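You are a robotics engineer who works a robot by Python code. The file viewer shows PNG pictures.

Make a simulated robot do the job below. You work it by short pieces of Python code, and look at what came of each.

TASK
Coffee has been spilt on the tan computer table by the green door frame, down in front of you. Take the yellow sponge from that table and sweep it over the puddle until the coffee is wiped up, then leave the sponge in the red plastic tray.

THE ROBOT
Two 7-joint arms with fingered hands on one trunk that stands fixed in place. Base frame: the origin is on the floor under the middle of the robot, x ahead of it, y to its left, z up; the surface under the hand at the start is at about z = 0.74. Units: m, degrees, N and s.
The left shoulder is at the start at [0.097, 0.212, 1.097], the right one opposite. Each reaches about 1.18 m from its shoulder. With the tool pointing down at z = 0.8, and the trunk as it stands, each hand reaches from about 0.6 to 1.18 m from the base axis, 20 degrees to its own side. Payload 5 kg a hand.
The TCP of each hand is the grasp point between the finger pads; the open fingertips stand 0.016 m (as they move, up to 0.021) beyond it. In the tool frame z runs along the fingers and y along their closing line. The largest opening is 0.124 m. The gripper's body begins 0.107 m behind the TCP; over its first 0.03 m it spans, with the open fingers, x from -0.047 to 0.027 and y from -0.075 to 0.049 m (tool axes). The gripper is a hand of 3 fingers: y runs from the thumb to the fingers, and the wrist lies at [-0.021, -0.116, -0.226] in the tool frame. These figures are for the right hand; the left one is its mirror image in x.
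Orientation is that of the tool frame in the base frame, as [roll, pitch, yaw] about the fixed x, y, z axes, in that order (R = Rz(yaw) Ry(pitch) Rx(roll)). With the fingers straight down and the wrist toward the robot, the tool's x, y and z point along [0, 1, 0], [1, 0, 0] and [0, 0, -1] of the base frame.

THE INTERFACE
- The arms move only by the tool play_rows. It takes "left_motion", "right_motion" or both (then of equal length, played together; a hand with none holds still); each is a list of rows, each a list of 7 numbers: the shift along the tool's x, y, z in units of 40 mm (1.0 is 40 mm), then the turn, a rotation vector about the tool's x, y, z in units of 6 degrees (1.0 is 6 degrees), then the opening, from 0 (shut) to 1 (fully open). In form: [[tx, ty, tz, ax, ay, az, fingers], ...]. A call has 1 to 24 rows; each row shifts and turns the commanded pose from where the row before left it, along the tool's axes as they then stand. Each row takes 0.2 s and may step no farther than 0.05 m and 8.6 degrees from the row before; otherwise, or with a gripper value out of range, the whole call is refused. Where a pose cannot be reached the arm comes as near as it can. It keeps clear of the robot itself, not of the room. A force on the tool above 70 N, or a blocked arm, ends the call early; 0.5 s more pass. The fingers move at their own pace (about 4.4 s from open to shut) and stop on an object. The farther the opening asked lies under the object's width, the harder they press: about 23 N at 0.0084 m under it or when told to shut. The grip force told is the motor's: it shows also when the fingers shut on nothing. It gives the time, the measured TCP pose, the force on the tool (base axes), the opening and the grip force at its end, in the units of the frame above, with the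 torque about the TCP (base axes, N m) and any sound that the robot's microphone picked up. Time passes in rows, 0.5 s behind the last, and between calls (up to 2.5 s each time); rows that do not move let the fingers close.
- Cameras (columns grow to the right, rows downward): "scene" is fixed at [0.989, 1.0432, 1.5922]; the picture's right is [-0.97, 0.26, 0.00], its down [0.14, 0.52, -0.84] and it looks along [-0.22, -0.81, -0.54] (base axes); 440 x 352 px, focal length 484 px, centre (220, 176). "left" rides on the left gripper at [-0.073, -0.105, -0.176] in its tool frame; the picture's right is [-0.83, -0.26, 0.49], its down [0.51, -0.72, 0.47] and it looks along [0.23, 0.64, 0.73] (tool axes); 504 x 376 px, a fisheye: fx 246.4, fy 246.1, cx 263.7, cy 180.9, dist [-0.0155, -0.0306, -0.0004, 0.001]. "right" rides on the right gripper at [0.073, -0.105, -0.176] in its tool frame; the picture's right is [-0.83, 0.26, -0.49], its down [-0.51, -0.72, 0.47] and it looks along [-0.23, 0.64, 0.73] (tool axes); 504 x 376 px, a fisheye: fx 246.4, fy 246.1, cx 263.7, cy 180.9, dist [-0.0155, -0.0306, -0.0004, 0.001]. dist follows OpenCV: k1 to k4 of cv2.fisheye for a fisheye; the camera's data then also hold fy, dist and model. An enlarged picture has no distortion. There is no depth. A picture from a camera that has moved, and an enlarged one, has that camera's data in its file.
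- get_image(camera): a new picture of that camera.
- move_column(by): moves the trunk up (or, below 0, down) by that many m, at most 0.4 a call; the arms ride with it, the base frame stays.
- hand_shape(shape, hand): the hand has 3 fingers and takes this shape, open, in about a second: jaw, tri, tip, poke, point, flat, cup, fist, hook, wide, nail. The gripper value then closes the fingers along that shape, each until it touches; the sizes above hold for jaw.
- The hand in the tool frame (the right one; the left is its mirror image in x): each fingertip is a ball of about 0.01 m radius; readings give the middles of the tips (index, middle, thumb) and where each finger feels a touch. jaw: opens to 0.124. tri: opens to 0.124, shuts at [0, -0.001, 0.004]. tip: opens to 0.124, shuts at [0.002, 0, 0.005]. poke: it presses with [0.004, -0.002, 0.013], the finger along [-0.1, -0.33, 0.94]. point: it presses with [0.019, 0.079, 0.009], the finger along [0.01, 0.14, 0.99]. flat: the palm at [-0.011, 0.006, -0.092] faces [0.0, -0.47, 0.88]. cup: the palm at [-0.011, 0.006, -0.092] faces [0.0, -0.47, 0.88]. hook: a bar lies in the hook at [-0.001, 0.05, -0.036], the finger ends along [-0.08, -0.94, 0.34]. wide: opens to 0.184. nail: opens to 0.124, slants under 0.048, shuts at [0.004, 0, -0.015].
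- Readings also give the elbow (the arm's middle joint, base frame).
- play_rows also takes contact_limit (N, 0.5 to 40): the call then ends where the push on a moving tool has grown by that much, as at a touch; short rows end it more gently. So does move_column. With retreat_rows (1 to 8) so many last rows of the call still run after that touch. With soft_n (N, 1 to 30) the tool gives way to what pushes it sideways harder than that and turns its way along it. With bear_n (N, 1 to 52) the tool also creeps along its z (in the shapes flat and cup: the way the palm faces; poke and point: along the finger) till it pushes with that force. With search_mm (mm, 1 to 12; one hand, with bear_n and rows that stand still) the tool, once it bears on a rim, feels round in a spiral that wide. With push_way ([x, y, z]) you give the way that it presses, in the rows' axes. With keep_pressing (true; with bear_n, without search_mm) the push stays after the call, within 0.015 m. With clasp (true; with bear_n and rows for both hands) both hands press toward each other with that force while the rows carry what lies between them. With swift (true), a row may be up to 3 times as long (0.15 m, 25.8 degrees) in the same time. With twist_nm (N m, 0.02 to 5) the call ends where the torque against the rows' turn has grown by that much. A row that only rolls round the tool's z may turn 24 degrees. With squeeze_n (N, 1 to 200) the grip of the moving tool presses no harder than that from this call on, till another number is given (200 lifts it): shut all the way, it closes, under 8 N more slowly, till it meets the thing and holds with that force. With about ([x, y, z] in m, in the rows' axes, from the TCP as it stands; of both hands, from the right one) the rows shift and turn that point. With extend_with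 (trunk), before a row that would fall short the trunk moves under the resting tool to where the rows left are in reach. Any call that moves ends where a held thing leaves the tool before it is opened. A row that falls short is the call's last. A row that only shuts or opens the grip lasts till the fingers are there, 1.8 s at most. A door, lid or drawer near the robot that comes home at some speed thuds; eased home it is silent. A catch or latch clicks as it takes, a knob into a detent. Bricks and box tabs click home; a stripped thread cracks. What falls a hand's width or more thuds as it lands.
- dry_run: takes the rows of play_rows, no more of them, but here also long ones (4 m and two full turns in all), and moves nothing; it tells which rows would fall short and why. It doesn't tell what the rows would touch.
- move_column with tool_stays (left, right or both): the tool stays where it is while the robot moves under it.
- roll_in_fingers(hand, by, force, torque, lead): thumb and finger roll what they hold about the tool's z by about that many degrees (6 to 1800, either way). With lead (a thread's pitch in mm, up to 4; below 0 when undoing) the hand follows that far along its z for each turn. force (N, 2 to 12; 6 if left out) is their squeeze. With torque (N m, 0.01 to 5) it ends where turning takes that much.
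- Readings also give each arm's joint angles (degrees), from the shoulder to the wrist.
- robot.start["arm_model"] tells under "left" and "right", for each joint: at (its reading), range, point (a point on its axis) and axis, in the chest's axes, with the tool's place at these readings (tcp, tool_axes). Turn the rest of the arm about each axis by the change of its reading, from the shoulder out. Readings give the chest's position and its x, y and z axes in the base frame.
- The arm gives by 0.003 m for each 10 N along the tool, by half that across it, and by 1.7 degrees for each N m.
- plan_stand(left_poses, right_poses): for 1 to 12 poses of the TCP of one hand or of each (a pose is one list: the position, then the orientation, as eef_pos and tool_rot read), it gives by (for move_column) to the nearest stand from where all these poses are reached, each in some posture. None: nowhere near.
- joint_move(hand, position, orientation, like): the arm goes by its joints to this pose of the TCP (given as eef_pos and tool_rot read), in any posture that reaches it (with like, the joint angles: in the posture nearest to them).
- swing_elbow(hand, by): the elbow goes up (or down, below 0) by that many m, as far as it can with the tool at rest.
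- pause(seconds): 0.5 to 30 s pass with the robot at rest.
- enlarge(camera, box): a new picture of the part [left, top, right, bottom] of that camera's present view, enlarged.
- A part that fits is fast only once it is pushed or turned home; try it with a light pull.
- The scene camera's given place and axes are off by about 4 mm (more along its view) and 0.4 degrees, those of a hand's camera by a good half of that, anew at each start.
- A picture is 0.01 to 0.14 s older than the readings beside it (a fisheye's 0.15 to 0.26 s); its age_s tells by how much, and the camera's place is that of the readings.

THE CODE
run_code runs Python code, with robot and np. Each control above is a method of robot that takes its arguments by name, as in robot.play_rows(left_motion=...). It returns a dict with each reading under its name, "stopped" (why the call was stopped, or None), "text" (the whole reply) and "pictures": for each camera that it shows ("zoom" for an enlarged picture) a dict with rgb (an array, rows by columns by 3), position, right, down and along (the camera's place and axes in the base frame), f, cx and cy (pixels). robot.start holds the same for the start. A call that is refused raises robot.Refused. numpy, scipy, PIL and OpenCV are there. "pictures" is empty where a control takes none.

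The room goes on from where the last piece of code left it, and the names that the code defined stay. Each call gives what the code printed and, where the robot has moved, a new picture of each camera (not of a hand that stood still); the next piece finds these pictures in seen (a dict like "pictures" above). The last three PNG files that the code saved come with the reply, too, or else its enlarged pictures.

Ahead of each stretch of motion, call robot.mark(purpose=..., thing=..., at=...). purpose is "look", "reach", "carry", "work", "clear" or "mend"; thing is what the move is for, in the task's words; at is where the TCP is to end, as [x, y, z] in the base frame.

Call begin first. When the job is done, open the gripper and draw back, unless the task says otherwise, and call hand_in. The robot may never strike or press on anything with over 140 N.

Request:
begin()

```text
The code runs in /workdir/runs/start0.
clock: 0.0
left_eef_pos: [0.6295, 0.2691, 1.1126]
left_tool_rot: [-180.0, 0.0, 90.0]
left_contact_force: [0.5, 0.0, -0.9]
left_moment: [0.0, -0.01, -0.03]
left_grip_width: 0.1237
left_grip_force: 0.0
left_shape: jaw
left_fingertips: [[-0.0087, 0.0712, 0.0044], [0.0159, 0.0716, 0.0047], [-0.0005, -0.0722, 0.0013]]
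left_joint angles: [22.6, 124.9, 32.3, 125.3, 96.0, -59.2, 57.3]
left_elbow: [0.1917, 0.5939, 1.3735]
right_eef_pos: [0.7815, -0.3573, 1.0324]
right_tool_rot: [179.9, -0.1, 90.1]
right_contact_force: [0.2, 0.4, -0.5]
right_moment: [0.04, -0.01, -0.01]
right_grip_width: 0.1234
right_grip_force: 0.2
right_shape: jaw
right_fingertips: [[0.0089, 0.071, 0.0045], [-0.0163, 0.0725, 0.0045], [0.0005, -0.0715, 0.0022]]
right_joint angles: [102.2, 56.0, -37.6, 105.6, -118.9, 94.8, -146.4]
right_elbow: [0.371, -0.5984, 1.0127]
trunk travel left (down, up): [-0.286, 0.277]
chest position: [0.0803, 0.0004, 1.1087]
chest axes: [[0.8128, -0.0003, -0.5825], [0.0004, 1.0, 0.0], [0.5825, -0.0002, 0.8128]]
at 0 s; pictures: scene, right, left
```

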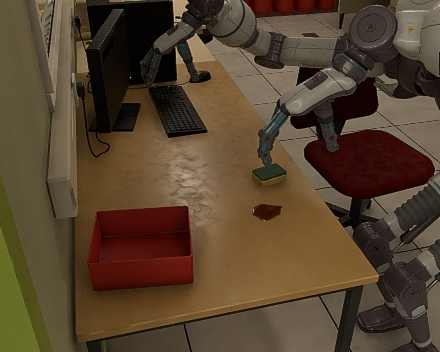

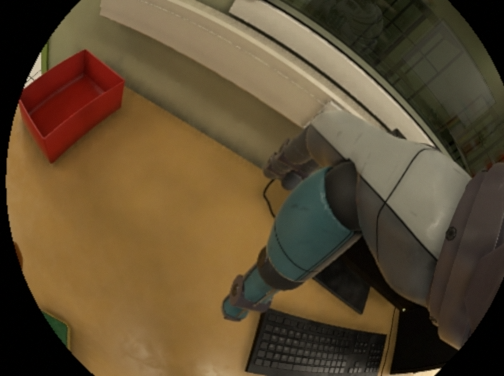

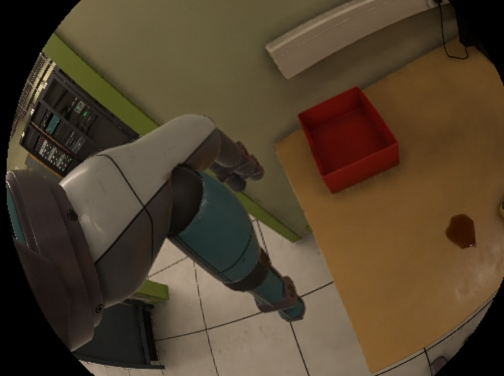

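```python
print(robot.start.keys())
for k,v in robot.start['pictures'].items():
    print(k,{a:b for a,b in v.items() if a!='rgb'})
print(robot.start['arm_model'])
z1=robot.enlarge(camera='scene',box=[230,150,310,230])
z2=robot.enlarge(camera='scene',box=[70,190,210,310])
z3=robot.enlarge(camera='scene',box=[245,155,295,195])
print(z1['text'])
print({a:b for a,b in z1['pictures']['zoom'].items() if a!='rgb'})
```

```text
dict_keys(['stopped', 'text', 'clock', 'left_eef_pos', 'left_tool_rot', 'left_contact_force', 'left_moment', 'left_grip_width', 'left_grip_force', 'left_shape', 'left_fingertips', 'left_joint angles', 'left_elbow', 'right_eef_pos', 'right_tool_rot', 'right_contact_force', 'right_moment', 'right_grip_width', 'right_grip_force', 'right_shape', 'right_fingertips', 'right_joint angles', 'right_elbow', 'trunk travel left (down, up)', 'chest position', 'chest axes', 'pictures', 'arm_model'])
scene {'position': array([0.989 , 1.0432, 1.5922]), 'right': array([-0.9666,  0.2563,  0.    ]), 'down': array([ 0.1383,  0.5218, -0.8418]), 'along': array([-0.2157, -0.8137, -0.5398]), 'f': 483.6, 'cx': 220.0, 'cy': 176.0, 'age_s': 0.052}
right {'position': array([ 0.6763, -0.2844,  1.2087]), 'right': array([ 0.2611, -0.8306,  0.492 ]), 'down': array([-0.7214, -0.5065, -0.4723]), 'along': array([ 0.6415, -0.2316, -0.7314]), 'f': 246.4, 'cx': 263.7, 'cy': 180.9, 'fy': 246.1, 'dist': array([-0.0155, -0.0306, -0.0004,  0.001 ]), 'model': 'fisheye', 'age_s': 0.25}
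left {'position': array([0.5248, 0.1981, 1.2869]), 'right': array([-0.2623, -0.8304, -0.4915]), 'down': array([-0.7224,  0.5067, -0.4706]), 'along': array([ 0.6398,  0.2317, -0.7328]), 'f': 246.4, 'cx': 263.7, 'cy': 180.9, 'fy': 246.1, 'dist': array([-0.0155, -0.0306, -0.0004,  0.001 ]), 'model': 'fisheye', 'age_s': 0.172}
{'left': {'at': [22.65, 124.94, 32.29, 125.29, 95.97, -59.24, 57.3], 'range': [[-66.0, 170.0], [-23.0, 147.0], [-147.0, 147.0], [2.0, 144.0], [-164.0, 164.0], [-115.0, 115.0], [-172.0, 172.0]], 'point': [[0.02, 0.1279, 0.0], [0.02, 0.2117, 0.0], [-0.0117, 0.3294, 0.0759], [-0.0636, 0.5929, 0.2791], [0.0312, 0.5084, 0.3507], [0.2194, 0.2911, 0.4378], [0.2718, 0.2911, 0.4214]], 'axis': [[0.0, -1.0, 0.0], [0.9229, 0.0, 0.3851], [0.2206, -0.8197, -0.5286], [0.7599, 0.4842, -0.4338], [-0.6266, 0.7233, -0.2902], [-0.2514, -0.54, -0.8032], [-0.9544, 0.0002, 0.2986]], 'slides': [False, False, False, False, False, False, False], 'tcp': [0.4448, 0.2698, 0.322], 'tool_axes': [[0.0003, 1.0, 0.0002], [0.8128, -0.0003, 0.5825], [0.5825, 0.0, -0.8128]]}, 'right': {'at': [102.23, 56.01, -37.6, 105.65, -118.9, 94.83, -146.35], 'range': [[-66.0, 170.0], [-23.0, 147.0], [-147.0, 147.0], [2.0, 144.0], [-164.0, 164.0], [-115.0, 115.0], [-172.0, 172.0]], 'point': [[0.02, -0.128, 0.0], [0.02, -0.2117, 0.0], [0.0984, -0.3307, 0.017], [0.2931, -0.5961, 0.0883], [0.3388, -0.5435, 0.2164], [0.389, -0.3777, 0.4617], [0.4415, -0.3777, 0.4453]], 'axis': [[0.0, -1.0, 0.0], [0.2119, 0.0, -0.9773], [0.5464, -0.8291, 0.1185], [-0.7712, -0.4429, 0.4572], [0.1671, 0.5521, 0.8168], [-0.1651, 0.8325, -0.5289], [0.9545, -0.0002, -0.2981]], 'slides': [False, False, False, False, False, False, False], 'tcp': [0.6145, -0.3564, 0.3459], 'tool_axes': [[0.0001, 1.0, -0.0001], [0.8125, -0.0001, 0.5829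], [0.5829, -0.0002, -0.8125]]}}
4.40 times; it has an f, cx and cy of its own
{'position': array([0.989 , 1.0432, 1.5922]), 'right': array([-0.9666,  0.2563,  0.    ]), 'down': array([ 0.1383,  0.5218, -0.8418]), 'along': array([-0.2157, -0.8137, -0.5398]), 'f': 2127.6, 'cx': -0.0, 'cy': 114.4, 'age_s': 0.052}
at 0 s; pictures: 002_zoom.png, 003_zoom.png, 004_zoom.png
```

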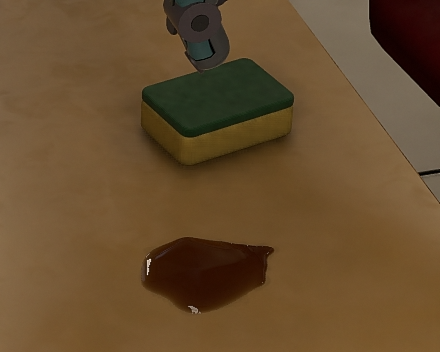

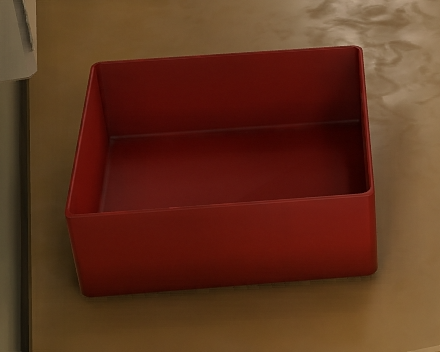

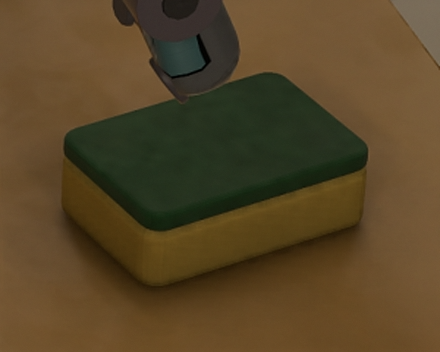

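```python
import cv2
from PIL import Image
def ray(p,u,v):
    if p.get('model')=='fisheye':
        K=np.array([[p['f'],0,p['cx']],[0,p['fy'],p['cy']],[0,0,1]])
        xy=cv2.fisheye.undistortPoints(np.array([[[u,v]]],float),K,np.array(p['dist'],float)).ravel()
    else:
        xy=[(u-p['cx'])/p['f'],(v-p['cy'])/p['f']]
    d=xy[0]*np.array(p['right'])+xy[1]*np.array(p['down'])+np.array(p['along'])
    return np.array(p['position']),d/np.linalg.norm(d)
def onz(p,u,v,z):
    o,d=ray(p,u,v); return o+d*(z-o[2])/d[2]
def tri(*rs):
    A=np.zeros((3,3));b=np.zeros(3)
    for o,d in rs:
        M=np.eye(3)-np.outer(d,d);A+=M;b+=M@o
    x=np.linalg.solve(A,b)
    return x,[float(np.linalg.norm(np.cross(x-o,d))) for o,d in rs]
def proj(p,X):
    X=np.array(X)-p['position']
    c=np.array([X@p['right'],X@p['down'],X@p['along']])
    if p.get('model')=='fisheye':
        K=np.array([[p['f'],0,p['cx']],[0,p['fy'],p['cy']],[0,0,1]])
        return cv2.fisheye.distortPoints(np.array([[c[:2]/c[2]]]),K,np.array(p['dist'],float)).ravel()
    return np.array([p['cx']+p['f']*c[0]/c[2],p['cy']+p['f']*c[1]/c[2]])
Z1,Z2,Z3=[z['pictures']['zoom'] for z in (z1,z2,z3)]
l1=robot.enlarge(camera='left',box=[420,190,504,270])
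l2=robot.enlarge(camera='left',box=[285,75,415,205])
r1=robot.enlarge(camera='right',box=[0,230,110,376])
L1,L2,R1=[z['pictures']['zoom'] for z in (l1,l2,r1)]
print({a:b for a,b in L1.items() if a!='rgb'})
```

```text
{'position': array([0.5248, 0.1981, 1.2869]), 'right': array([-0.2623, -0.8304, -0.4915]), 'down': array([-0.7224,  0.5067, -0.4706]), 'along': array([ 0.6398,  0.2317, -0.7328]), 'f': 438.3, 'cx': -327.9, 'cy': 88.0, 'age_s': 0.172}
at 0 s; pictures: 005_zoom.png, 006_zoom.png, 007_zoom.png
```

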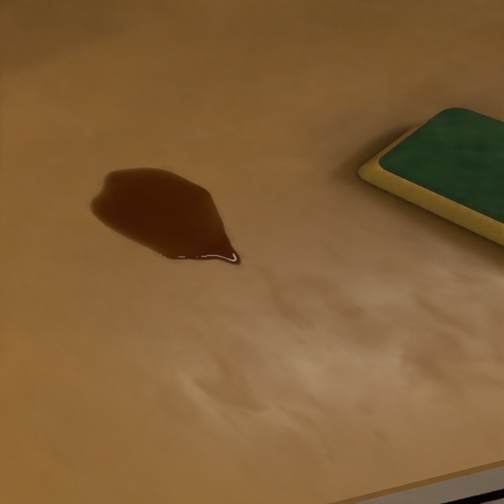

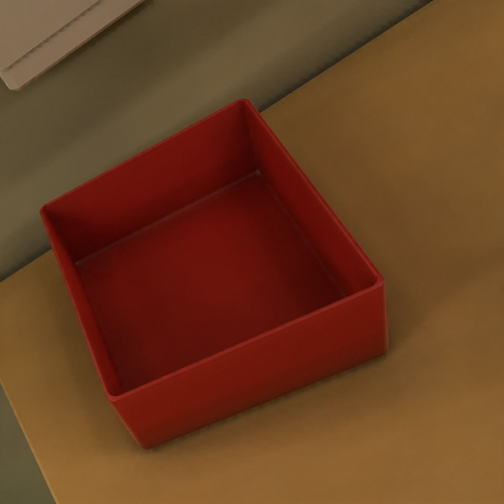

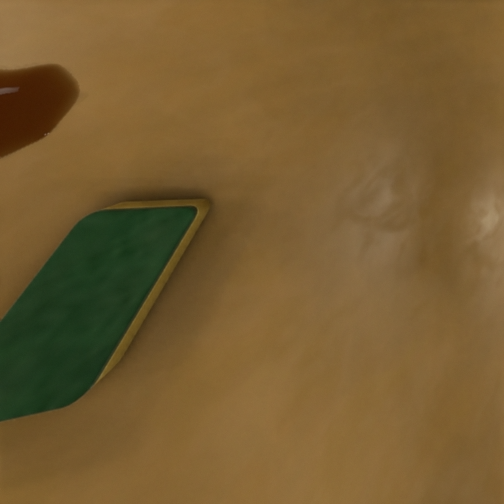

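```python
np.set_printoptions(precision=4,suppress=True)
print('tip',tri(ray(Z1,273,249),ray(L1,239,263)))
# tray top corners: scene: far-left(94,63) [x large,y small], far-right(361,46), near-right(373,194), near-left(67,215)
for a,b in [((94,63),(247,99)),((361,46),(384,280)),((373,194),(111,400)),((67,215),(41,209)),((376,273),(146,448))]:
    print(tri(ray(Z2,*a),ray(L2,*b)))
for z in (0.74,):
    print('puddle')
    for uv in [(273,249),(264,284),(230,302),(195,313),(165,297),(141,282),(146,258),(185,237),(225,241)]:
        print(onz(Z1,*uv,z))
    for uv in [(239,263),(170,257),(130,238),(91,207),(106,175),(150,168),(205,189)]:
        print(onz(L1,*uv,z))
print('sponge bottom')
for uv in [(61,211),(152,291),(365,223)]:
    print(onz(Z3,*uv,0.74))
for z in (0.77,0.775):
  print(z)
  for uv in [(59,133),(155,215),(374,147),(274,67)]:
    print(onz(Z3,*uv,z))
  print(onz(L1,375,163,z),onz(L1,452,103,z))
  print(onz(R1,200,206,z),onz(R1,88,210,z),onz(R1,78,405,z))
```

```text
tip (array([ 0.5248, -0.0177,  0.7542]), [0.0051125187313478355, 0.00511251873134801])
(array([ 1.0387, -0.013 ,  0.8341]), [0.002020810701022448, 0.0020208107010227013])
(array([0.8075, 0.0244, 0.8396]), [0.002014654323012446, 0.0020146543230124664])
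(array([0.837 , 0.2125, 0.8335]), [0.0018743207699882885, 0.0018743207699885229])
(array([1.0688, 0.1779, 0.8323]), [0.00157145125399513, 0.0015714512539951814])
(array([0.8375, 0.2106, 0.746 ]), [0.002613645271227637, 0.0026136452712277607])
puddle
[ 0.5134 -0.0314  0.74  ]
[0.5332 0.0037 0.74  ]
[0.5615 0.0162 0.74  ]
[0.5874 0.0213 0.74  ]
[0.6008 0.0003 0.74  ]
[ 0.611  -0.0192  0.74  ]
[ 0.5995 -0.0437  0.74  ]
[ 0.5663 -0.0597  0.74  ]
[ 0.5416 -0.0483  0.74  ]
[ 0.5291 -0.0268  0.74  ]
[0.5483 0.0064 0.74  ]
[0.5709 0.0184 0.74  ]
[0.6041 0.0236 0.74  ]
[ 0.6234 -0.0059  0.74  ]
[ 0.6144 -0.0366  0.74  ]
[ 0.5835 -0.0532  0.74  ]
sponge bottom
[ 0.5532 -0.1977  0.74  ]
[ 0.5381 -0.1395  0.74  ]
[ 0.4482 -0.1615  0.74  ]
0.77
[ 0.5531 -0.2039  0.77  ]
[ 0.5372 -0.143   0.77  ]
[ 0.4455 -0.1655  0.77  ]
[ 0.4609 -0.2277  0.77  ]
[ 0.5556 -0.1289  0.77  ] [ 0.572  -0.1931  0.77  ]
[ 0.571  -0.1906  0.77  ] [ 0.5564 -0.1286  0.77  ] [ 0.4782 -0.2123  0.77  ]
0.775
[ 0.5557 -0.1964  0.775 ]
[ 0.54   -0.1358  0.775 ]
[ 0.4488 -0.1582  0.775 ]
[ 0.4641 -0.22    0.775 ]
[ 0.5553 -0.1258  0.775 ] [ 0.5716 -0.1893  0.775 ]
[ 0.5722 -0.1916  0.775 ] [ 0.5578 -0.1303  0.775 ] [ 0.4805 -0.2131  0.775 ]
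at 0 s; pictures: none, as the robot has not moved
```

```python
from scipy.spatial.transform import Rotation as Ro, Slerp
def RR(rpy): return Ro.from_euler('xyz',rpy,degrees=True)
def down(yaw): return RR([180,0,yaw])
def rows_from(p0,R0,poses):
    rows=[];p=np.array(p0,float);R=R0
    for q,Q,g in poses:
        t=R.inv().apply(np.array(q)-p)/0.04
        a=np.degrees((R.inv()*Q).as_rotvec())/6
        rows.append([*map(float,t),*map(float,a),float(g)])
        p=np.array(q,float);R=Q
    return rows
def ease(n,k=0.25):
    t=(np.arange(n)+0.5)/n
    v=np.minimum(1,np.minimum(t,1-t)/k)
    return np.cumsum(v)/v.sum()
def line(p0,R0,p1,R1,n,g0,g1,k=0.25):
    s=Slerp([0,1],Ro.concatenate([R0,R1]))
    return [(np.array(p0)+(np.array(p1)-np.array(p0))*u,s(min(u,1)),g0+(g1-g0)*min(u,1)) for u in ease(n,k)]
def state(r): return np.array(r['right_eef_pos']),RR(r['right_tool_rot'])
def show(r):
    print('stopped:',r['stopped'])
    print('\n'.join(l for l in r['text'].split('\n') if not l.startswith('left')))
p0,R0=state(robot.start)
S=np.array([0.518,-0.171,0.768])
print(robot.plan_stand(right_poses=[[*S,180,0,-166.2],[0.518,-0.171,0.86,180,0,-166.2],[0.55,0.07,0.768,180,0,180],[0.60,0.07,0.768,180,0,180],[0.94,0.10,0.90,180,0,170],[0.94,0.10,0.775,180,0,170]])['text'])
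ps=line(p0,R0,[0.518,-0.171,0.85],down(193.8),17,1,0.75)
ps+= [(S,down(193.8),0.75),([0.575,-0.10,0.78],down(180),0.5),([0.575,0.08,0.768],down(180),0.5),([0.54,0.08,0.768],down(180),0.5),([0.75,0.08,0.9],down(175),0.5),([0.94,0.10,0.9],down(170),0.5),([0.94,0.10,0.775],down(170),0.5)]
d=robot.dry_run(right_motion=rows_from(p0,R0,ps)); print(d['text'])
```

```text
by: -0.2
right hand would fall short: row 8, 9, 10, 11, 12, 13, 14, 15, 16, 17, 18, 19, 20, 21, 22, 23, 24 (row 8: joint 7 at its end (1 is at the shoulder); short by 0.028 m and 9.0 degrees; another posture of the arm reaches the last pose; with extend_with the robot looks for a place from which the rows are in reach)
right fingertips at the last pose, as now bent (base frame): [[0.944, 0.171, 0.77], [0.969, 0.168, 0.769], [0.928, 0.029, 0.772]]
at 0 s; pictures: scene
```

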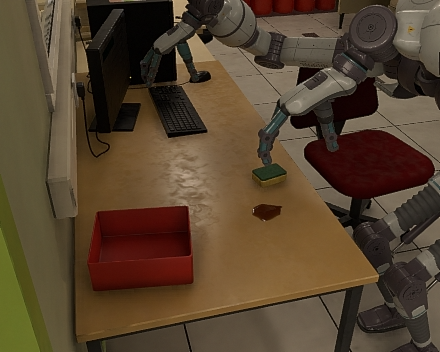

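```python
def state(r,h='left'): return np.array(r[h+'_eef_pos']),RR(r[h+'_tool_rot'])
pl,Rl=state(robot.start)
for yg,yw,yt in [(13.8,13.8,40),(103.8,90,90)]:
    ps=line(pl,Rl,[0.518,-0.171,0.85],down(yg),16,1,0.75)
    ps+= [(S,down(yg),0.75),([0.575,-0.10,0.78],down(yw),0.5),([0.575,0.08,0.768],down(yw),0.5),([0.54,0.08,0.768],down(yw),0.5),([0.75,0.08,0.9],down(yw),0.5),([0.94,0.10,0.9],down(yt),0.5),([0.94,0.10,0.775],down(yt),0.5)]
    d=robot.dry_run(left_motion=rows_from(pl,Rl,ps)); print(yg,d['text'])
    print(robot.plan_stand(left_poses=[[*p,*R.as_euler('xyz',degrees=True)] for p,R,g in ps[15:]])['text'])
for yg,yw,yt in [(103.8,100,100)]:
    ps=line(p0,R0,[0.518,-0.171,0.85],down(yg),16,1,0.75)
    ps+= [(S,down(yg),0.75),([0.575,-0.10,0.78],down(yw),0.5),([0.575,0.08,0.768],down(yw),0.5),([0.54,0.08,0.768],down(yw),0.5),([0.75,0.08,0.9],down(yw),0.5),([0.94,0.10,0.9],down(yt),0.5),([0.94,0.10,0.775],down(yt),0.5)]
    d=robot.dry_run(right_motion=rows_from(p0,R0,ps)); print(yg,d['text'])
```

```text
13.8 left hand would fall short: row 13, 14, 15, 16, 17, 18 (row 13: joint 2 at its end (1 is at the shoulder); short by 0.018 m and 2.0 degrees; another posture of the arm reaches the last pose; with extend_with the robot looks for a place from which the rows are in reach)
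left fingertips at the last pose, as now bent (base frame): [[0.979, 0.04, 0.77], [0.998, 0.056, 0.769], [0.894, 0.156, 0.772]]
by: -0.2
103.8 left hand would fall short: row 10, 11, 12, 13, 14, 15, 16, 17, 18, 19, 22, 23 (row 10: joint 2 at its end (1 is at the shoulder); short by 0.03 m and 1.0 degrees; another posture of the arm reaches the last pose; with extend_with the robot looks for a place from which the rows are in reach)
left fingertips at the last pose, as now bent (base frame): [[1.011, 0.092, 0.77], [1.011, 0.117, 0.769], [0.868, 0.101, 0.772]]
by: 0.0
103.8 right hand would fall short: row 13, 14, 15, 16, 17, 18 (row 13: joint 4 at its end (1 is at the shoulder); short by 0.023 m and 1.0 degrees; another posture of the arm reaches the last pose; with extend_with the robot looks for a place from which the rows are in reach)
right fingertips at the last pose, as now bent (base frame): [[1.009, 0.121, 0.769], [1.014, 0.096, 0.768], [0.87, 0.088, 0.771]]
at 0 s; pictures: scene
```

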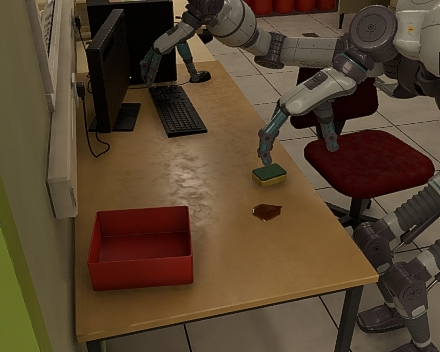

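```python
from scipy.optimize import least_squares
AM=robot.start['arm_model']
CP=np.array(robot.start['chest position']);CA=np.array(robot.start['chest axes']).T
def rod(a,th):
    K=np.array([[0,-a[2],a[1]],[a[2],0,-a[0]],[-a[1],a[0],0]])
    return np.eye(3)+np.sin(th)*K+(1-np.cos(th))*K@K
MM={h:dict(at=np.array(m['at']),pt=np.array(m['point']),ax=np.array(m['axis'])/np.linalg.norm(m['axis'],axis=1)[:,None],tcp=np.array(m['tcp']),T=np.array(m['tool_axes']).T,rg=np.array(m['range'])) for h,m in AM.items()}
def fk(h,q,full=False):
    m=MM[h];R=CA.copy();t=CP.copy();pts=[];axs=[]
    for i in range(7):
        pts.append(R@m['pt'][i]+t);axs.append(R@m['ax'][i])
        Ri=rod(m['ax'][i],np.radians(q[i]-m['at'][i]))
        t=t+R@(m['pt'][i]-Ri@m['pt'][i]);R=R@Ri
    p=R@m['tcp']+t;T=R@m['T']
    return (p,T,np.array(pts),np.array(axs)) if full else (p,T)
def ik(h,p,R,q0,it=60):
    m=MM[h];q=np.array(q0,float);Rm=R.as_matrix()
    for _ in range(it):
        P,T,pts,axs=fk(h,q,True)
        e=np.r_[np.array(p)-P,0.3*Ro.from_matrix(Rm@T.T).as_rotvec()]
        if np.linalg.norm(e)<2e-4: break
        J=np.vstack([np.cross(axs,P-pts).T,0.3*axs.T])
        for _2 in range(2):
            dq=J.T@np.linalg.solve(J@J.T+1e-4*np.eye(6),e)
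            blk=((q<=m['rg'][:,0])&(dq<0))|((q>=m['rg'][:,1])&(dq>0))
            if not blk.any():break
            J[:,blk]=0
        dq=np.degrees(dq);dq*=min(1,20/np.abs(dq).max())
        q=np.clip(q+dq,m['rg'][:,0],m['rg'][:,1])
    return q,np.linalg.norm(e)
def marg(h,q): return np.minimum(q-MM[h]['rg'][:,0],MM[h]['rg'][:,1]-q).min()
print(fk('right',robot.start['right_joint angles']))
rng=np.random.default_rng(0)
for h,yaw in [('right',193.8),('right',103.8),('right',13.8),('left',13.8),('left',103.8)]:
    sols=[]
    qs=np.array(robot.start[h+'_joint angles'])
    for i in range(150):
        q0=rng.uniform(MM[h]['rg'][:,0],MM[h]['rg'][:,1]) if i>40 else np.clip(qs+rng.normal(0,30,7),MM[h]['rg'][:,0],MM[h]['rg'][:,1])
        q,e=ik(h,S,down(yaw),q0)
        if e<1e-3: sols.append(q)
    print(h,yaw,len(sols))
    sols.sort(key=lambda q:np.linalg.norm(q-qs))
    for q in sols[:60:8]+sorted(sols,key=lambda q:-marg(h,q))[:3]:
        print('  ',q.round(0),'m',marg(h,q).round(0),'d',np.abs(q-qs).max().round(0),'elbow',fk(h,q,True)[2][3].round(2))
```

```text
(array([ 0.7814, -0.3564,  1.0315]), array([[ 0.0001,  0.9999,  0.    ],
       [ 1.    , -0.0001, -0.0001],
       [-0.    ,  0.    , -0.9999]]))
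right 193.8 75
   [ 84.  63. -55. 126. -79.  73. 130.] m 18.0 d 276.0 elbow [ 0.29 -0.62  0.95]
   [ 55.  32. -11. 126. -96. 111. 131.] m 4.0 d 278.0 elbow [ 0.27 -0.46  0.72]
   [ -9. 147.  12. 126.   4.  26.  61.] m 0.0 d 208.0 elbow [ 0.41 -0.47  1.36]
   [ -9. 145.  13. 126.  -0.  26.  65.] m 2.0 d 212.0 elbow [ 0.4  -0.48  1.35]
   [ 138.   64. -119.  126.  117.  -49.  -60.] m 18.0 d 236.0 elbow [ 0.33 -0.63  1.13]
   [-18. 129.  29. 126. -40.  33. 102.] m 18.0 d 248.0 elbow [ 0.37 -0.57  1.26]
   [  54.   29.   -8.  126.   82. -114.  -49.] m 1.0 d 209.0 elbow [ 0.27 -0.44  0.71]
   [-40. 116.  59. 126. -62.  48. 120.] m 18.0 d 266.0 elbow [ 0.33 -0.63  1.14]
   [ 134.   65. -114.  126.  -65.   51.  121.] m 18.0 d 268.0 elbow [ 0.33 -0.63  1.11]
   [ 84.  63. -55. 126. -79.  73. 130.] m 18.0 d 276.0 elbow [ 0.29 -0.62  0.95]
   [ 129.   66. -109.  126.  -66.   52.  123.] m 18.0 d 269.0 elbow [ 0.32 -0.63  1.1 ]
code6:29: RuntimeWarning: divide by zero encountered in scalar divide
  dq=np.degrees(dq);dq*=min(1,20/np.abs(dq).max())
right 103.8 0
right 13.8 83
   [ 126.   40. -107.  136. -107.  115.   -8.] m 0.0 d 138.0 elbow [ 0.48 -0.5   1.09]
   [ 127.   40. -107.  136. -106.  115.   -8.] m 0.0 d 139.0 elbow [ 0.48 -0.5   1.09]
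   [ 128.   40. -108.  136. -106.  114.   -8.] m 1.0 d 139.0 elbow [ 0.48 -0.49  1.1 ]
   [ 129.   40. -110.  136. -106.  113.   -7.] m 2.0 d 139.0 elbow [ 0.49 -0.49  1.11]
   [ 130.   40. -111.  136. -105.  112.   -7.] m 3.0 d 139.0 elbow [ 0.49 -0.49  1.11]
   [ 132.   39. -113.  136. -105.  110.   -7.] m 5.0 d 140.0 elbow [ 0.49 -0.49  1.12]
   [ 135.   38. -117.  136. -103.  107.   -6.] m 8.0 d 141.0 elbow [ 0.49 -0.48  1.15]
   [ 160.   19. -143.  136.  -93.   77.   -1.] m 4.0 d 145.0 elbow [ 0.49 -0.35  1.33]
   [ 149.   30. -131.  136.  -98.   92.   -3.] m 8.0 d 143.0 elbow [ 0.5  -0.43  1.25]
   [ 155.   24. -138.  136.  -95.   84.   -2.] m 8.0 d 144.0 elbow [ 0.5  -0.39  1.3 ]
   [ 150.   29. -133.  136.  -98.   91.   -3.] m 8.0 d 144.0 elbow [ 0.5  -0.42  1.26]
left 13.8 47
   [ 80.  17. -58. 123.  52. -85.   6.] m 21.0 d 107.0 elbow [0.44 0.33 0.78]
   [ 99.  25. -77. 123.  59. -68.  18.] m 21.0 d 109.0 elbow [0.5  0.38 0.9 ]
   [  55.   -8.  -33.  123.   30. -110.  -23.] m 5.0 d 132.0 elbow [0.28 0.13 0.66]
   [ 165.   -3. -144.  123.  163.   12.  -37.] m 1.0 d 176.0 elbow [0.48 0.17 1.38]
   [  57.   -4.  -35.  123. -147.  108.  161.] m 7.0 d 243.0 elbow [0.3  0.16 0.67]
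   [ 153.   10. -132.  123. -134.   18. -111.] m 15.0 d 230.0 elbow [0.53 0.27 1.3 ]
   [ 99.  25. -77. 123.  59. -68.  18.] m 21.0 d 109.0 elbow [0.5  0.38 0.9 ]
   [100.  25. -78. 123.  59. -68.  18.] m 21.0 d 110.0 elbow [0.5  0.38 0.91]
   [ 95.  24. -74. 123.  58. -71.  16.] m 21.0 d 106.0 elbow [0.49 0.37 0.88]
left 103.8 49
   [ 113.    7.  -95.  123.   46. -114.  123.] m 1.0 d 127.0 elbow [0.56 0.23 0.99]
   [ 119.    6.  -99.  123.   51. -109.  128.] m 6.0 d 132.0 elbow [0.57 0.23 1.04]
   [  41.  -22.  -47.  123.  -47. -113.   31.] m 1.0 d 147.0 elbow [0.16 0.01 0.67]
   [  41.  -23.  -46.  123.  -48. -112.   30.] m 0.0 d 148.0 elbow [0.16 0.   0.67]
   [ 126.    5. -104.  123.   55. -104.  132.] m 11.0 d 136.0 elbow [0.58 0.22 1.09]
   [  40.  -23.  -46.  123.  132.  112. -150.] m 0.0 d 207.0 elbow [0.16 0.   0.67]
   [ 112.    7.  -94.  123. -135.  115.  -58.] m 0.0 d 231.0 elbow [0.56 0.23 0.98]
   [ 141.   -0. -115.  123. -116.   89.  -39.] m 21.0 d 212.0 elbow [0.56 0.18 1.21]
   [ 135.    2. -111.  123. -119.   95.  -42.] m 20.0 d 215.0 elbow [0.57 0.19 1.16]
   [ 132.    3. -109.  123.   59.  -98.  136.] m 17.0 d 141.0 elbow [0.57 0.2  1.14]
at 0 s; pictures: none, as the robot has not moved
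```

```python
for p,y in [([0.518,-0.171,0.85],13.8),(S,13.8),([0.575,-0.10,0.77],5),([0.575,0.08,0.768],5),([0.94,0.10,0.9],40),([0.94,0.10,0.775],40),([0.94,0.10,0.775],80)]:
    print(p,y,robot.plan_stand(left_poses=[[*map(float,p),180,0,y]])['text'])
print(robot.dry_run(left_motion=rows_from(pl,Rl,[(S,down(13.8),1)]))['text'])
qs=np.array(robot.start['left_joint angles'])
for seed in ([99,25,-77,123,59,-68,18],[115,28,-95,123,62,-52,25],[125,28,-105,123,65,-40,25]):
    q,e=ik('left',[0.518,-0.171,0.85],down(13.8),seed)
    print('pre',q.round(1),e)
    for u in np.linspace(0,1,7):
        P,T,pts,_=fk('left',qs+(q-qs)*u,True); print('   ',P.round(3),'z',T[:,2].round(2),'elbow',pts[3].round(2))
    qq=q
    for p,y in [(S,13.8),([0.575,-0.10,0.77],5),([0.575,0.08,0.768],5),([0.55,0.08,0.768],5),([0.75,0.08,0.9],40),([0.94,0.10,0.9],80),([0.94,0.10,0.775],80)]:
        qq,e=ik('left',p,down(y),qq); print(p,y,qq.round(0),round(e,4),marg('left',qq).round(0),fk('left',qq,True)[2][3].round(2))
```

```text
[0.518, -0.171, 0.85] 13.8 by: 0.0
[ 0.518 -0.171  0.768] 13.8 by: 0.0
[0.575, -0.1, 0.77] 5 by: 0.0
[0.575, 0.08, 0.768] 5 by: 0.0
[0.94, 0.1, 0.9] 40 by: -0.1
[0.94, 0.1, 0.775] 40 by: -0.2
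[0.94, 0.1, 0.775] 80 by: 0.0
left hand would fall short: row 1 (row 1: joint 2 at its end (1 is at the shoulder); short by 0.072 m and 9.0 degrees; another posture of the arm reaches the last pose; with extend_with the robot looks for a place from which the rows are in reach)
left fingertips at the last pose, as now bent (base frame): [[0.526, -0.241, 0.763], [0.55, -0.235, 0.762], [0.501, -0.1, 0.765]]
pre [104.9  23.4 -72.5 124.5  66.3 -72.9  20.2] 4.713684241047284e-05
    [0.629 0.27  1.111] z [-0. -0. -1.] elbow [0.19 0.59 1.37]
    [0.616 0.382 1.06 ] z [ 0.   -0.12 -0.99] elbow [0.13 0.66 1.25]
    [0.613 0.391 0.97 ] z [-0.04 -0.26 -0.96] elbow [0.13 0.69 1.11]
    [0.627 0.299 0.891] z [-0.11 -0.35 -0.93] elbow [0.19 0.67 0.99]
    [0.631 0.141 0.855] z [-0.18 -0.33 -0.92] elbow [0.3  0.6  0.91]
    [ 0.594 -0.032  0.853] z [-0.17 -0.2  -0.96] elbow [0.43 0.5  0.9 ]
    [ 0.518 -0.171  0.85 ] z [-0. -0. -1.] elbow [0.52 0.37 0.95]
[ 0.518 -0.171  0.768] 13.8 [ 99.  25. -77. 123.  59. -68.  18.] 0.0 21.0 [0.5  0.38 0.9 ]
[0.575, -0.1, 0.77] 5 [101.  33. -76. 118.  75. -63.  -5.] 0.0 26.0 [0.48 0.44 0.93]
[0.575, 0.08, 0.768] 5 [ 98.  55. -72. 123.  88. -60. -23.] 0.0 21.0 [0.37 0.58 0.97]
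[0.55, 0.08, 0.768] 5 [ 98.  56. -72. 127.  87. -59. -20.] 0.0 17.0 [0.36 0.59 0.97]
[0.75, 0.08, 0.9] 40 [111.  46. -68. 108.  78. -67.  10.] 0.0001 36.0 [0.44 0.53 1.02]
[0.94, 0.1, 0.9] 80 [116.  33. -72.  83.  58. -73.  39.] 0.0001 42.0 [0.51 0.44 1.04]
[0.94, 0.1, 0.775] 80 [109.  33. -75.  82.  51. -64.  42.] 0.0002 51.0 [0.5  0.44 0.98]
pre [122.3  25.9 -89.6 124.5  71.  -57.   27.1] 0.00011872871007923103
    [0.629 0.27  1.111] z [-0. -0. -1.] elbow [0.19 0.59 1.37]
    [0.619 0.379 1.068] z [ 0.03 -0.17 -0.99] elbow [0.12 0.66 1.26]
    [0.624 0.377 0.987] z [ 0.02 -0.34 -0.94] elbow [0.13 0.69 1.12]
    [0.644 0.268 0.922] z [-0.05 -0.46 -0.89] elbow [0.2  0.67 1.01]
    [0.642 0.097 0.898] z [-0.15 -0.44 -0.89] elbow [0.33 0.61 0.95]
    [ 0.591 -0.069  0.888] z [-0.16 -0.27 -0.95] elbow [0.45 0.51 0.98]
    [ 0.518 -0.171  0.85 ] z [ 0. -0. -1.] elbow [0.54 0.39 1.07]
[ 0.518 -0.171  0.768] 13.8 [116.  26. -95. 123.  62. -53.  27.] 0.0001 21.0 [0.54 0.39 1.02]
[0.575, -0.1, 0.77] 5 [120.  34. -97. 118.  81. -47.  -0.] 0.0 26.0 [0.51 0.45 1.05]
[0.575, 0.08, 0.768] 5 [120.  56. -97. 123.  94. -47. -23.] 0.0 21.0 [0.39 0.59 1.06]
[0.55, 0.08, 0.768] 5 [120.  57. -98. 127.  92. -46. -20.] 0.0 17.0 [0.38 0.6  1.06]
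[0.75, 0.08, 0.9] 40 [131.  48. -94. 108.  86. -53.  12.] 0.0001 36.0 [0.44 0.55 1.13]
[0.94, 0.1, 0.9] 80 [133.  34. -97.  83.  70. -60.  46.] 0.0 37.0 [0.51 0.45 1.14]
[0.94, 0.1, 0.775] 80 [ 125.   33. -101.   82.   62.  -52.   51.] 0.0002 45.0 [0.52 0.44 1.09]
pre [132.5  25.1 -99.7 124.5  73.  -47.6  30.9] 4.815363702961654e-07
    [0.629 0.27  1.111] z [-0. -0. -1.] elbow [0.19 0.59 1.37]
    [0.621 0.378 1.072] z [ 0.05 -0.19 -0.98] elbow [0.12 0.66 1.26]
    [0.631 0.366 0.995] z [ 0.05 -0.4  -0.92] elbow [0.13 0.69 1.12]
    [0.654 0.243 0.941] z [-0.03 -0.52 -0.85] elbow [0.21 0.67 1.01]
    [0.645 0.063 0.925] z [-0.13 -0.5  -0.85] elbow [0.35 0.6  0.98]
    [ 0.584 -0.097  0.907] z [-0.16 -0.32 -0.94] elbow [0.47 0.5  1.03]
    [ 0.518 -0.171  0.85 ] z [ 0. -0. -1.] elbow [0.54 0.38 1.14]
[ 0.518 -0.171  0.768] 13.8 [ 126.   24. -105.  123.   63.  -45.   33.] 0.0001 21.0 [0.55 0.38 1.09]
[0.575, -0.1, 0.77] 5 [ 131.   32. -110.  118.   85.  -36.    1.] 0.0 26.0 [0.52 0.44 1.13]
[0.575, 0.08, 0.768] 5 [ 133.   54. -113.  123.   99.  -39.  -25.] 0.0 21.0 [0.4  0.58 1.12]
[0.55, 0.08, 0.768] 5 [ 133.   55. -114.  127.   96.  -38.  -21.] 0.0 17.0 [0.39 0.59 1.12]
[0.75, 0.08, 0.9] 40 [ 144.   47. -110.  108.   92.  -43.   13.] 0.0001 26.0 [0.44 0.54 1.2 ]
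[0.94, 0.1, 0.9] 80 [ 144.   31. -115.   83.   79.  -49.   50.] 0.0 26.0 [0.51 0.43 1.21]
[0.94, 0.1, 0.775] 80 [ 136.   30. -119.   82.   70.  -42.   57.] 0.0002 28.0 [0.52 0.42 1.16]
at 0 s; pictures: scene
```

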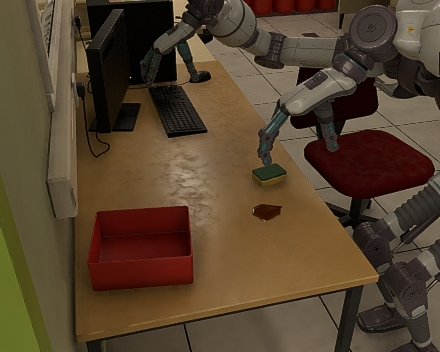

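```python
robot.mark(purpose='reach',thing='yellow sponge',at=[0.518,-0.171,0.86])
r=robot.joint_move(hand='left',position=[0.518,-0.171,0.86],orientation=[180,0,13.8],like=[122,26,-89,124.5,71,-57,27])
def show(r):
    print('stopped:',r['stopped'])
    print('\n'.join(l for l in r['text'].split('\n') if not l.startswith('right')))
show(r)
```

```text
stopped: None
clock: 6.3
left_eef_pos: [0.5178, -0.1723, 0.8606]
left_tool_rot: [179.8, 0.3, 13.9]
left_contact_force: [-0.1, -1.1, -0.1]
left_moment: [-0.01, -0.03, 0.05]
left_grip_width: 0.1237
left_grip_force: 0.2
left_shape: jaw
left_fingertips: [[-0.0087, 0.0712, 0.0044], [0.0159, 0.0716, 0.0047], [-0.0005, -0.0722, 0.0013]]
left_joint angles: [120.1, 25.9, -86.2, 124.6, 71.7, -59.7, 26.0]
left_elbow: [0.5423, 0.3861, 1.0593]
trunk travel left (down, up): [-0.286, 0.277]
chest position: [0.0804, 0.0004, 1.1086]
chest axes: [[0.8127, -0.0001, -0.5826], [0.0, 1.0, 0.0], [0.5826, 0.0, 0.8127]]
at 6 s; pictures: scene, left
```

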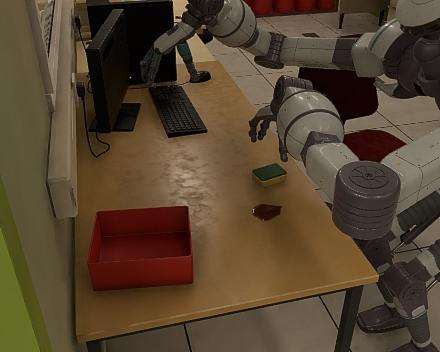

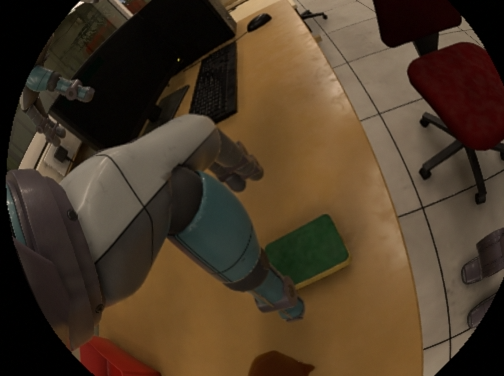

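```python
A=robot.enlarge(camera='left',box=[250,195,365,310])['pictures']['zoom']
B=robot.enlarge(camera='left',box=[225,316,345,376])['pictures']['zoom']
C=robot.enlarge(camera='right',box=[0,240,80,376])['pictures']['zoom']
print(A['position'])
```

```text
[ 0.422  -0.0856  1.0366]
at 6 s; pictures: 028_zoom.png, 029_zoom.png, 030_zoom.png
```

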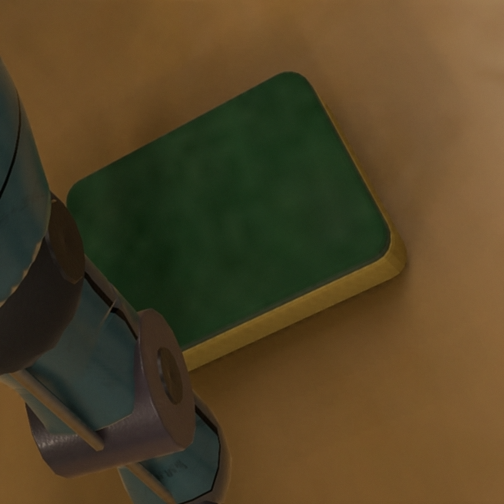

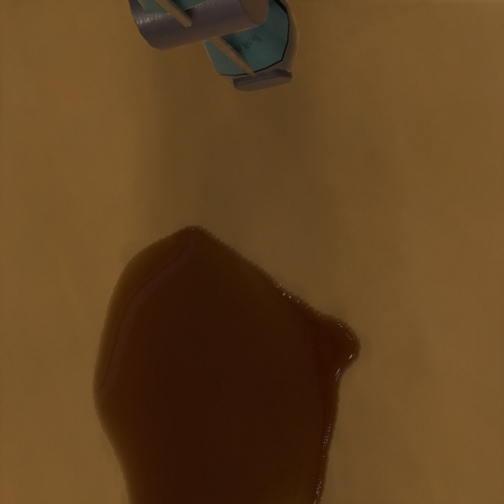

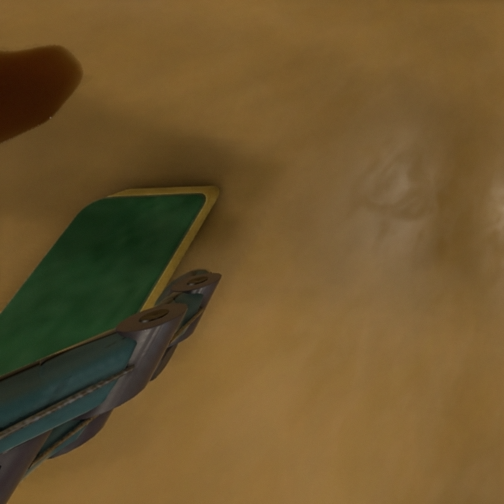

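```python
print('tip',tri(ray(B,358,338),ray(L1,239,263)))
print('corner',tri(ray(B,196,226),ray(L1,207,189)))
print('sponge far corner',tri(ray(A,69,187),ray(L1,450,108),ray(R1,196,208)))
print('sponge corner',tri(ray(A,298,72),ray(R1,76,402)))
for z in (0.77,0.775):
    c=[onz(A,*uv,z) for uv in [(60,186),(299,63),(397,250),(182,348)]]
    print(z,np.array(c))
    a=c[0]-c[1];b=c[2]-c[1];e=c[3]-c[2]
    print(np.linalg.norm(a),np.linalg.norm(b),np.degrees(np.arctan2(a[1],a[0])),np.degrees(np.arctan2(b[1],b[0])),np.degrees(np.arctan2(e[1],e[0])),(c[0]+c[2])/2)
for z in (0.74,0.745):
    print(z,onz(A,412,273,z),onz(A,190,370,z))
    print(np.array([onz(B,*uv,z) for uv in [(358,338),(196,226),(125,265),(94,385),(128,500),(322,500)]]))
```

```text
tip (array([ 0.5269, -0.0283,  0.7329]), [0.002537606585452804, 0.002537606585452789])
corner (array([ 0.5812, -0.0554,  0.7326]), [0.003191822514395209, 0.0031918225143951727])
sponge far corner (array([ 0.5676, -0.1916,  0.7668]), [0.004702221064033075, 0.0023772372232153, 0.003294865674553653])
sponge corner (array([ 0.4769, -0.2113,  0.7688]), [0.002200900506828636, 0.002200900506828683])
0.77 [[ 0.5657 -0.1943  0.77  ]
 [ 0.4743 -0.2155  0.77  ]
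 [ 0.4594 -0.1522  0.77  ]
 [ 0.5272 -0.1359  0.77  ]]
0.09385026533402104 0.06499104860125651 13.067069319205642 103.23346630073804 13.526227028747593 [ 0.5125 -0.1733  0.77  ]
0.775 [[ 0.563  -0.1922  0.775 ]
 [ 0.4733 -0.2131  0.775 ]
 [ 0.4587 -0.151   0.775 ]
 [ 0.5252 -0.135   0.775 ]]
0.09209013282588115 0.06377216171826217 13.06706931920561 103.23346630073807 13.526227028747604 [ 0.5108 -0.1716  0.775 ]
0.74 [ 0.461  -0.1523  0.74  ] [ 0.5371 -0.1347  0.74  ]
[[ 0.5222 -0.0286  0.74  ]
 [ 0.5744 -0.0546  0.74  ]
 [ 0.6036 -0.044   0.74  ]
 [ 0.6168 -0.0134  0.74  ]
 [ 0.6043  0.0111  0.74  ]
 [ 0.5399  0.0053  0.74  ]]
0.745 [ 0.4604 -0.1512  0.745 ] [ 0.5352 -0.1338  0.745 ]
[[ 0.5205 -0.0295  0.745 ]
 [ 0.5718 -0.0551  0.745 ]
 [ 0.6005 -0.0447  0.745 ]
 [ 0.6135 -0.0146  0.745 ]
 [ 0.6012  0.0095  0.745 ]
 [ 0.5379  0.0037  0.745 ]]
at 6 s; pictures: none, as the robot has not moved
```

```python
p,R=state(r)
G=np.array([0.513,-0.174,0.767])
robot.mark(purpose='reach',thing='yellow sponge',at=G.tolist())
ps=line(p,R,G,down(13.3),7,0.72,0.72,k=0.35)
r=robot.play_rows(left_motion=rows_from(p,R,ps)); show(r)
if r['stopped'] is None and np.linalg.norm(r['left_contact_force'])<3:
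    r=robot.play_rows(left_motion=[[0,0,0,0,0,0,0.3]],squeeze_n=14); show(r)
    robot.enlarge(camera='scene',box=[235,140,305,200])
    A2=robot.enlarge(camera='left',box=[200,150,370,320])['pictures']['zoom']
```

```text
stopped: None
clock: 8.0
left_eef_pos: [0.5127, -0.1704, 0.7652]
left_tool_rot: [-179.9, -0.3, 13.5]
left_contact_force: [-0.4, 0.4, 0.6]
left_moment: [-0.03, -0.02, -0.02]
left_grip_width: 0.0903
left_grip_force: 0.1
left_shape: jaw
left_fingertips: [[-0.0077, 0.054, 0.0053], [0.0154, 0.0538, 0.0053], [0.0, -0.0549, 0.0044]]
left_joint angles: [113.4, 25.9, -92.1, 123.6, 61.2, -56.1, 25.9]
left_elbow: [0.5318, 0.3906, 1.0017]
left joints allow a turn about the tool's z of: [200.0, -130.0]
trunk travel left (down, up): [-0.286, 0.277]
chest position: [0.0803, -0.0008, 1.1078]
chest axes: [[0.8124, 0.0, -0.5831], [0.0, 1.0, 0.0], [0.5831, 0.0, 0.8124]]
stopped: None
clock: 9.7
left_eef_pos: [0.5131, -0.1705, 0.7668]
left_tool_rot: [-179.8, -0.3, 13.3]
left_contact_force: [0.0, -0.1, 0.7]
left_mean force: [-0.07, -0.23, 0.29]
left_moment: [0.02, -0.03, -0.01]
left_grip_width: 0.0373
left_grip_force: 10.8
left_shape: jaw
left_fingertips: [[-0.0075, 0.0226, 0.0042], [0.0152, 0.0258, 0.0049], [-0.0005, -0.0304, 0.0033]]
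left_joint angles: [113.4, 25.9, -92.0, 123.6, 61.3, -56.1, 25.9]
left_elbow: [0.5318, 0.3906, 1.0017]
left joints allow a turn about the tool's z of: [200.0, -130.0]
trunk travel left (down, up): [-0.286, 0.277]
chest position: [0.0801, -0.0008, 1.1078]
chest axes: [[0.8125, 0.0, -0.583], [0.0, 1.0, 0.0], [0.583, 0.0, 0.8125]]
at 10 s; pictures: scene, left, 033_zoom.png, 034_zoom.png
```

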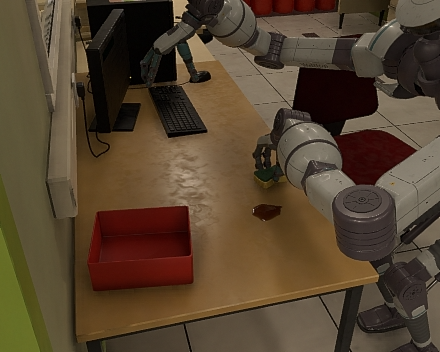

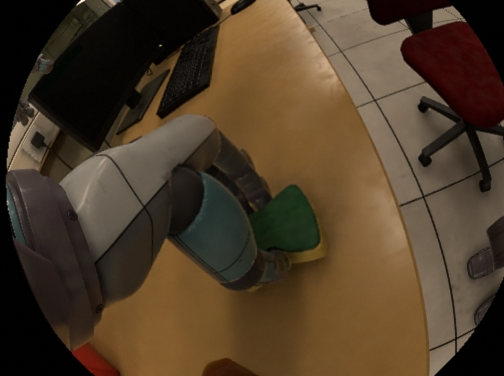

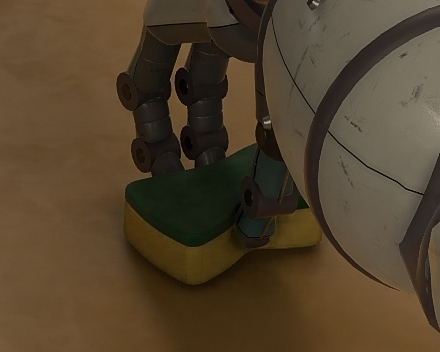

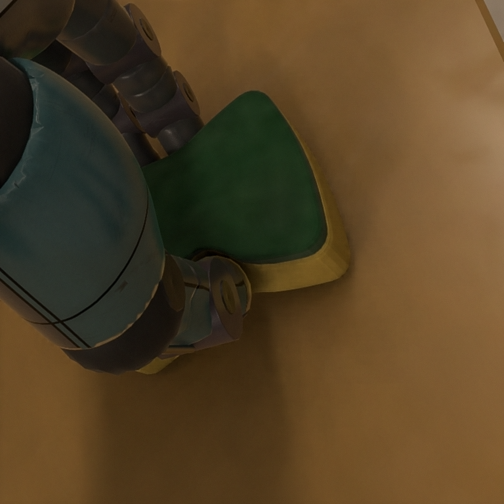

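```python
p,R=state(r)
W0=np.array([0.58,-0.10,0.767])
robot.mark(purpose='carry',thing='yellow sponge',at=W0.tolist())
ps=line(p,R,W0,down(3),8,0.3,0.3,k=0.35)
lift=[0.008,0.015,0.018,0.018,0.016,0.011,0.005,0]
ps=[(q+[0,0,h],Q,g) for (q,Q,g),h in zip(ps,lift)]
r=robot.play_rows(left_motion=rows_from(p,R,ps)); show(r)
if r['stopped'] is None and r['left_grip_force']>5:
    p,R=state(r)
    W1=np.array([0.577,0.06,p[2]])
    robot.mark(purpose='work',thing='coffee puddle',at=W1.tolist())
    ps=line(p,R,W1,R,18,0.3,0.3,k=0.15)
    r=robot.play_rows(left_motion=rows_from(p,R,ps),bear_n=5); show(r)
    Zs=robot.enlarge(camera='scene',box=[230,170,320,250])['pictures']['zoom']
    A3=robot.enlarge(camera='left',box=[180,100,400,320])['pictures']['zoom']
```

```text
stopped: None
clock: 11.8
left_eef_pos: [0.5813, -0.1018, 0.7664]
left_tool_rot: [180.0, 0.1, 3.0]
left_contact_force: [-0.5, 0.8, 0.9]
left_moment: [-0.01, 0.0, 0.0]
left_grip_width: 0.0355
left_grip_force: 0.7
left_shape: jaw
left_fingertips: [[-0.008, 0.0248, 0.0066], [0.0161, 0.0254, 0.0046], [0.0001, -0.037, 0.004]]
left_joint angles: [115.1, 34.0, -91.5, 116.4, 82.2, -50.5, -5.2]
left_elbow: [0.5071, 0.4499, 1.0232]
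left joints allow a turn about the tool's z of: [180.0, -150.0]
trunk travel left (down, up): [-0.286, 0.277]
chest position: [0.0797, -0.0001, 1.1099]
chest axes: [[0.8131, 0.0001, -0.5822], [-0.0001, 1.0, 0.0], [0.5822, 0.0, 0.8131]]
at 12 s; pictures: scene, left
```

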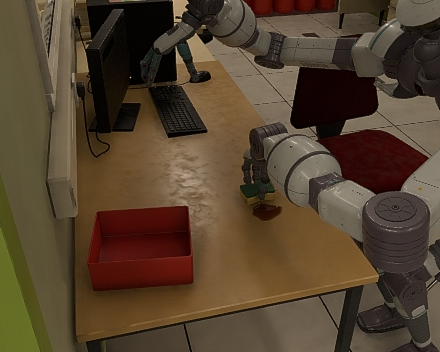

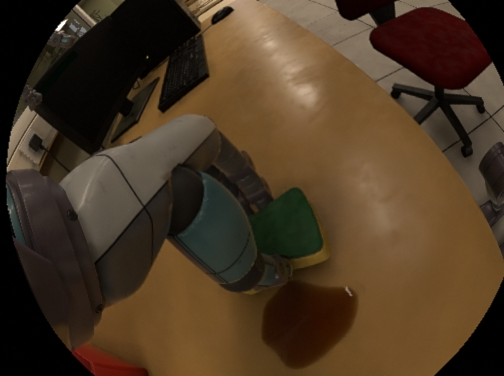

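```python
Zs=robot.enlarge(camera='scene',box=[225,165,300,230])['pictures']['zoom']
A3=robot.enlarge(camera='left',box=[190,170,390,376])['pictures']['zoom']
C3=robot.enlarge(camera='right',box=[0,240,80,340])['pictures']['zoom']
```

```text
at 12 s; pictures: 038_zoom.png, 039_zoom.png, 040_zoom.png
```

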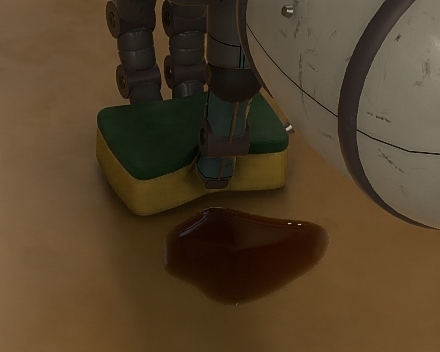

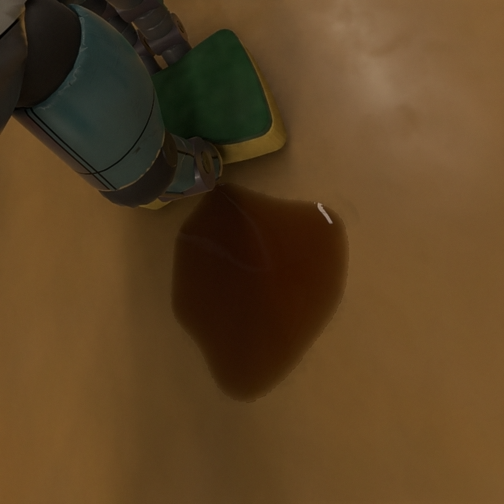

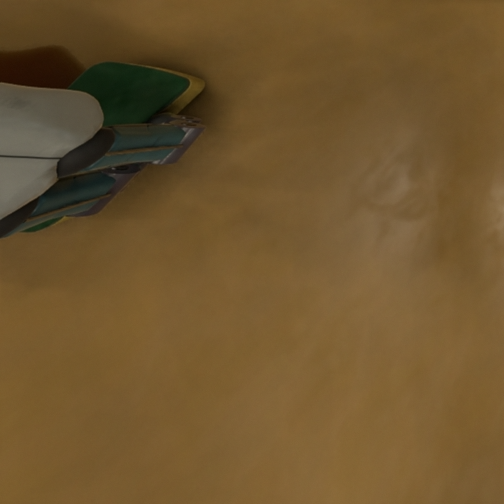

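```python
print(np.array([onz(A3,*uv,0.74) for uv in [(220,183),(325,203),(346,232),(345,285),(305,350),(250,402),(222,392),(174,310),(176,236)]]))
print(np.array([onz(A3,*uv,0.77) for uv in [(232,25),(277,135)]]), onz(A3,289,149,0.74),onz(A3,145,209,0.74))
```

```text
[[ 0.5769 -0.0563  0.74  ]
 [ 0.5298 -0.0309  0.74  ]
 [ 0.5265 -0.0178  0.74  ]
 [ 0.5359 -0.0004  0.74  ]
 [ 0.5612  0.0159  0.74  ]
 [ 0.5904  0.0271  0.74  ]
 [ 0.6019  0.0223  0.74  ]
 [ 0.6181 -0.0095  0.74  ]
 [ 0.6092 -0.0397  0.74  ]]
[[ 0.5332 -0.1234  0.77  ]
 [ 0.5331 -0.0578  0.77  ]] [ 0.5356 -0.0591  0.74  ] [ 0.6255 -0.0584  0.74  ]
at 12 s; pictures: none, as the robot has not moved
```

```python
p,R=state(r)
W1=np.array([0.572,0.055,p[2]])
robot.mark(purpose='work',thing='coffee puddle',at=W1.tolist())
ps=line(p,R,W1,R,20,0.22,0.22,k=0.15)
ps=[(np.array([p[0]+(W1[0]-p[0])*min(1,(i+1)/5),q[1],q[2]]),Q,g) for i,(q,Q,g) in enumerate(ps)]
r=robot.play_rows(left_motion=rows_from(p,R,ps),bear_n=5,squeeze_n=10); show(r)
Zs=robot.enlarge(camera='scene',box=[230,170,320,250])['pictures']['zoom']
A3=robot.enlarge(camera='left',box=[180,100,400,320])['pictures']['zoom']
C3=robot.enlarge(camera='right',box=[0,220,70,320])['pictures']['zoom']
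```

```text
stopped: None
clock: 16.4
left_eef_pos: [0.5719, 0.0549, 0.7606]
left_tool_rot: [179.9, 0.0, 3.0]
left_contact_force: [0.6, -2.6, 3.4]
left_moment: [-0.04, 0.01, -0.01]
left_grip_width: 0.0288
left_grip_force: 4.4
left_shape: jaw
left_fingertips: [[-0.009, 0.0223, 0.0057], [0.016, 0.0225, 0.0063], [-0.0004, -0.0329, 0.0045]]
left_joint angles: [111.5, 53.2, -88.4, 122.8, 90.8, -51.3, -22.0]
left_elbow: [0.4035, 0.5724, 1.0204]
left joints allow a turn about the tool's z of: [170.0, -160.0]
trunk travel left (down, up): [-0.286, 0.277]
chest position: [0.0795, -0.0004, 1.1099]
chest axes: [[0.8132, 0.0002, -0.582], [0.0, 1.0, 0.0002], [0.582, -0.0002, 0.8132]]
at 16 s; pictures: scene, left, 042_zoom.png, 043_zoom.png, 044_zoom.png
```

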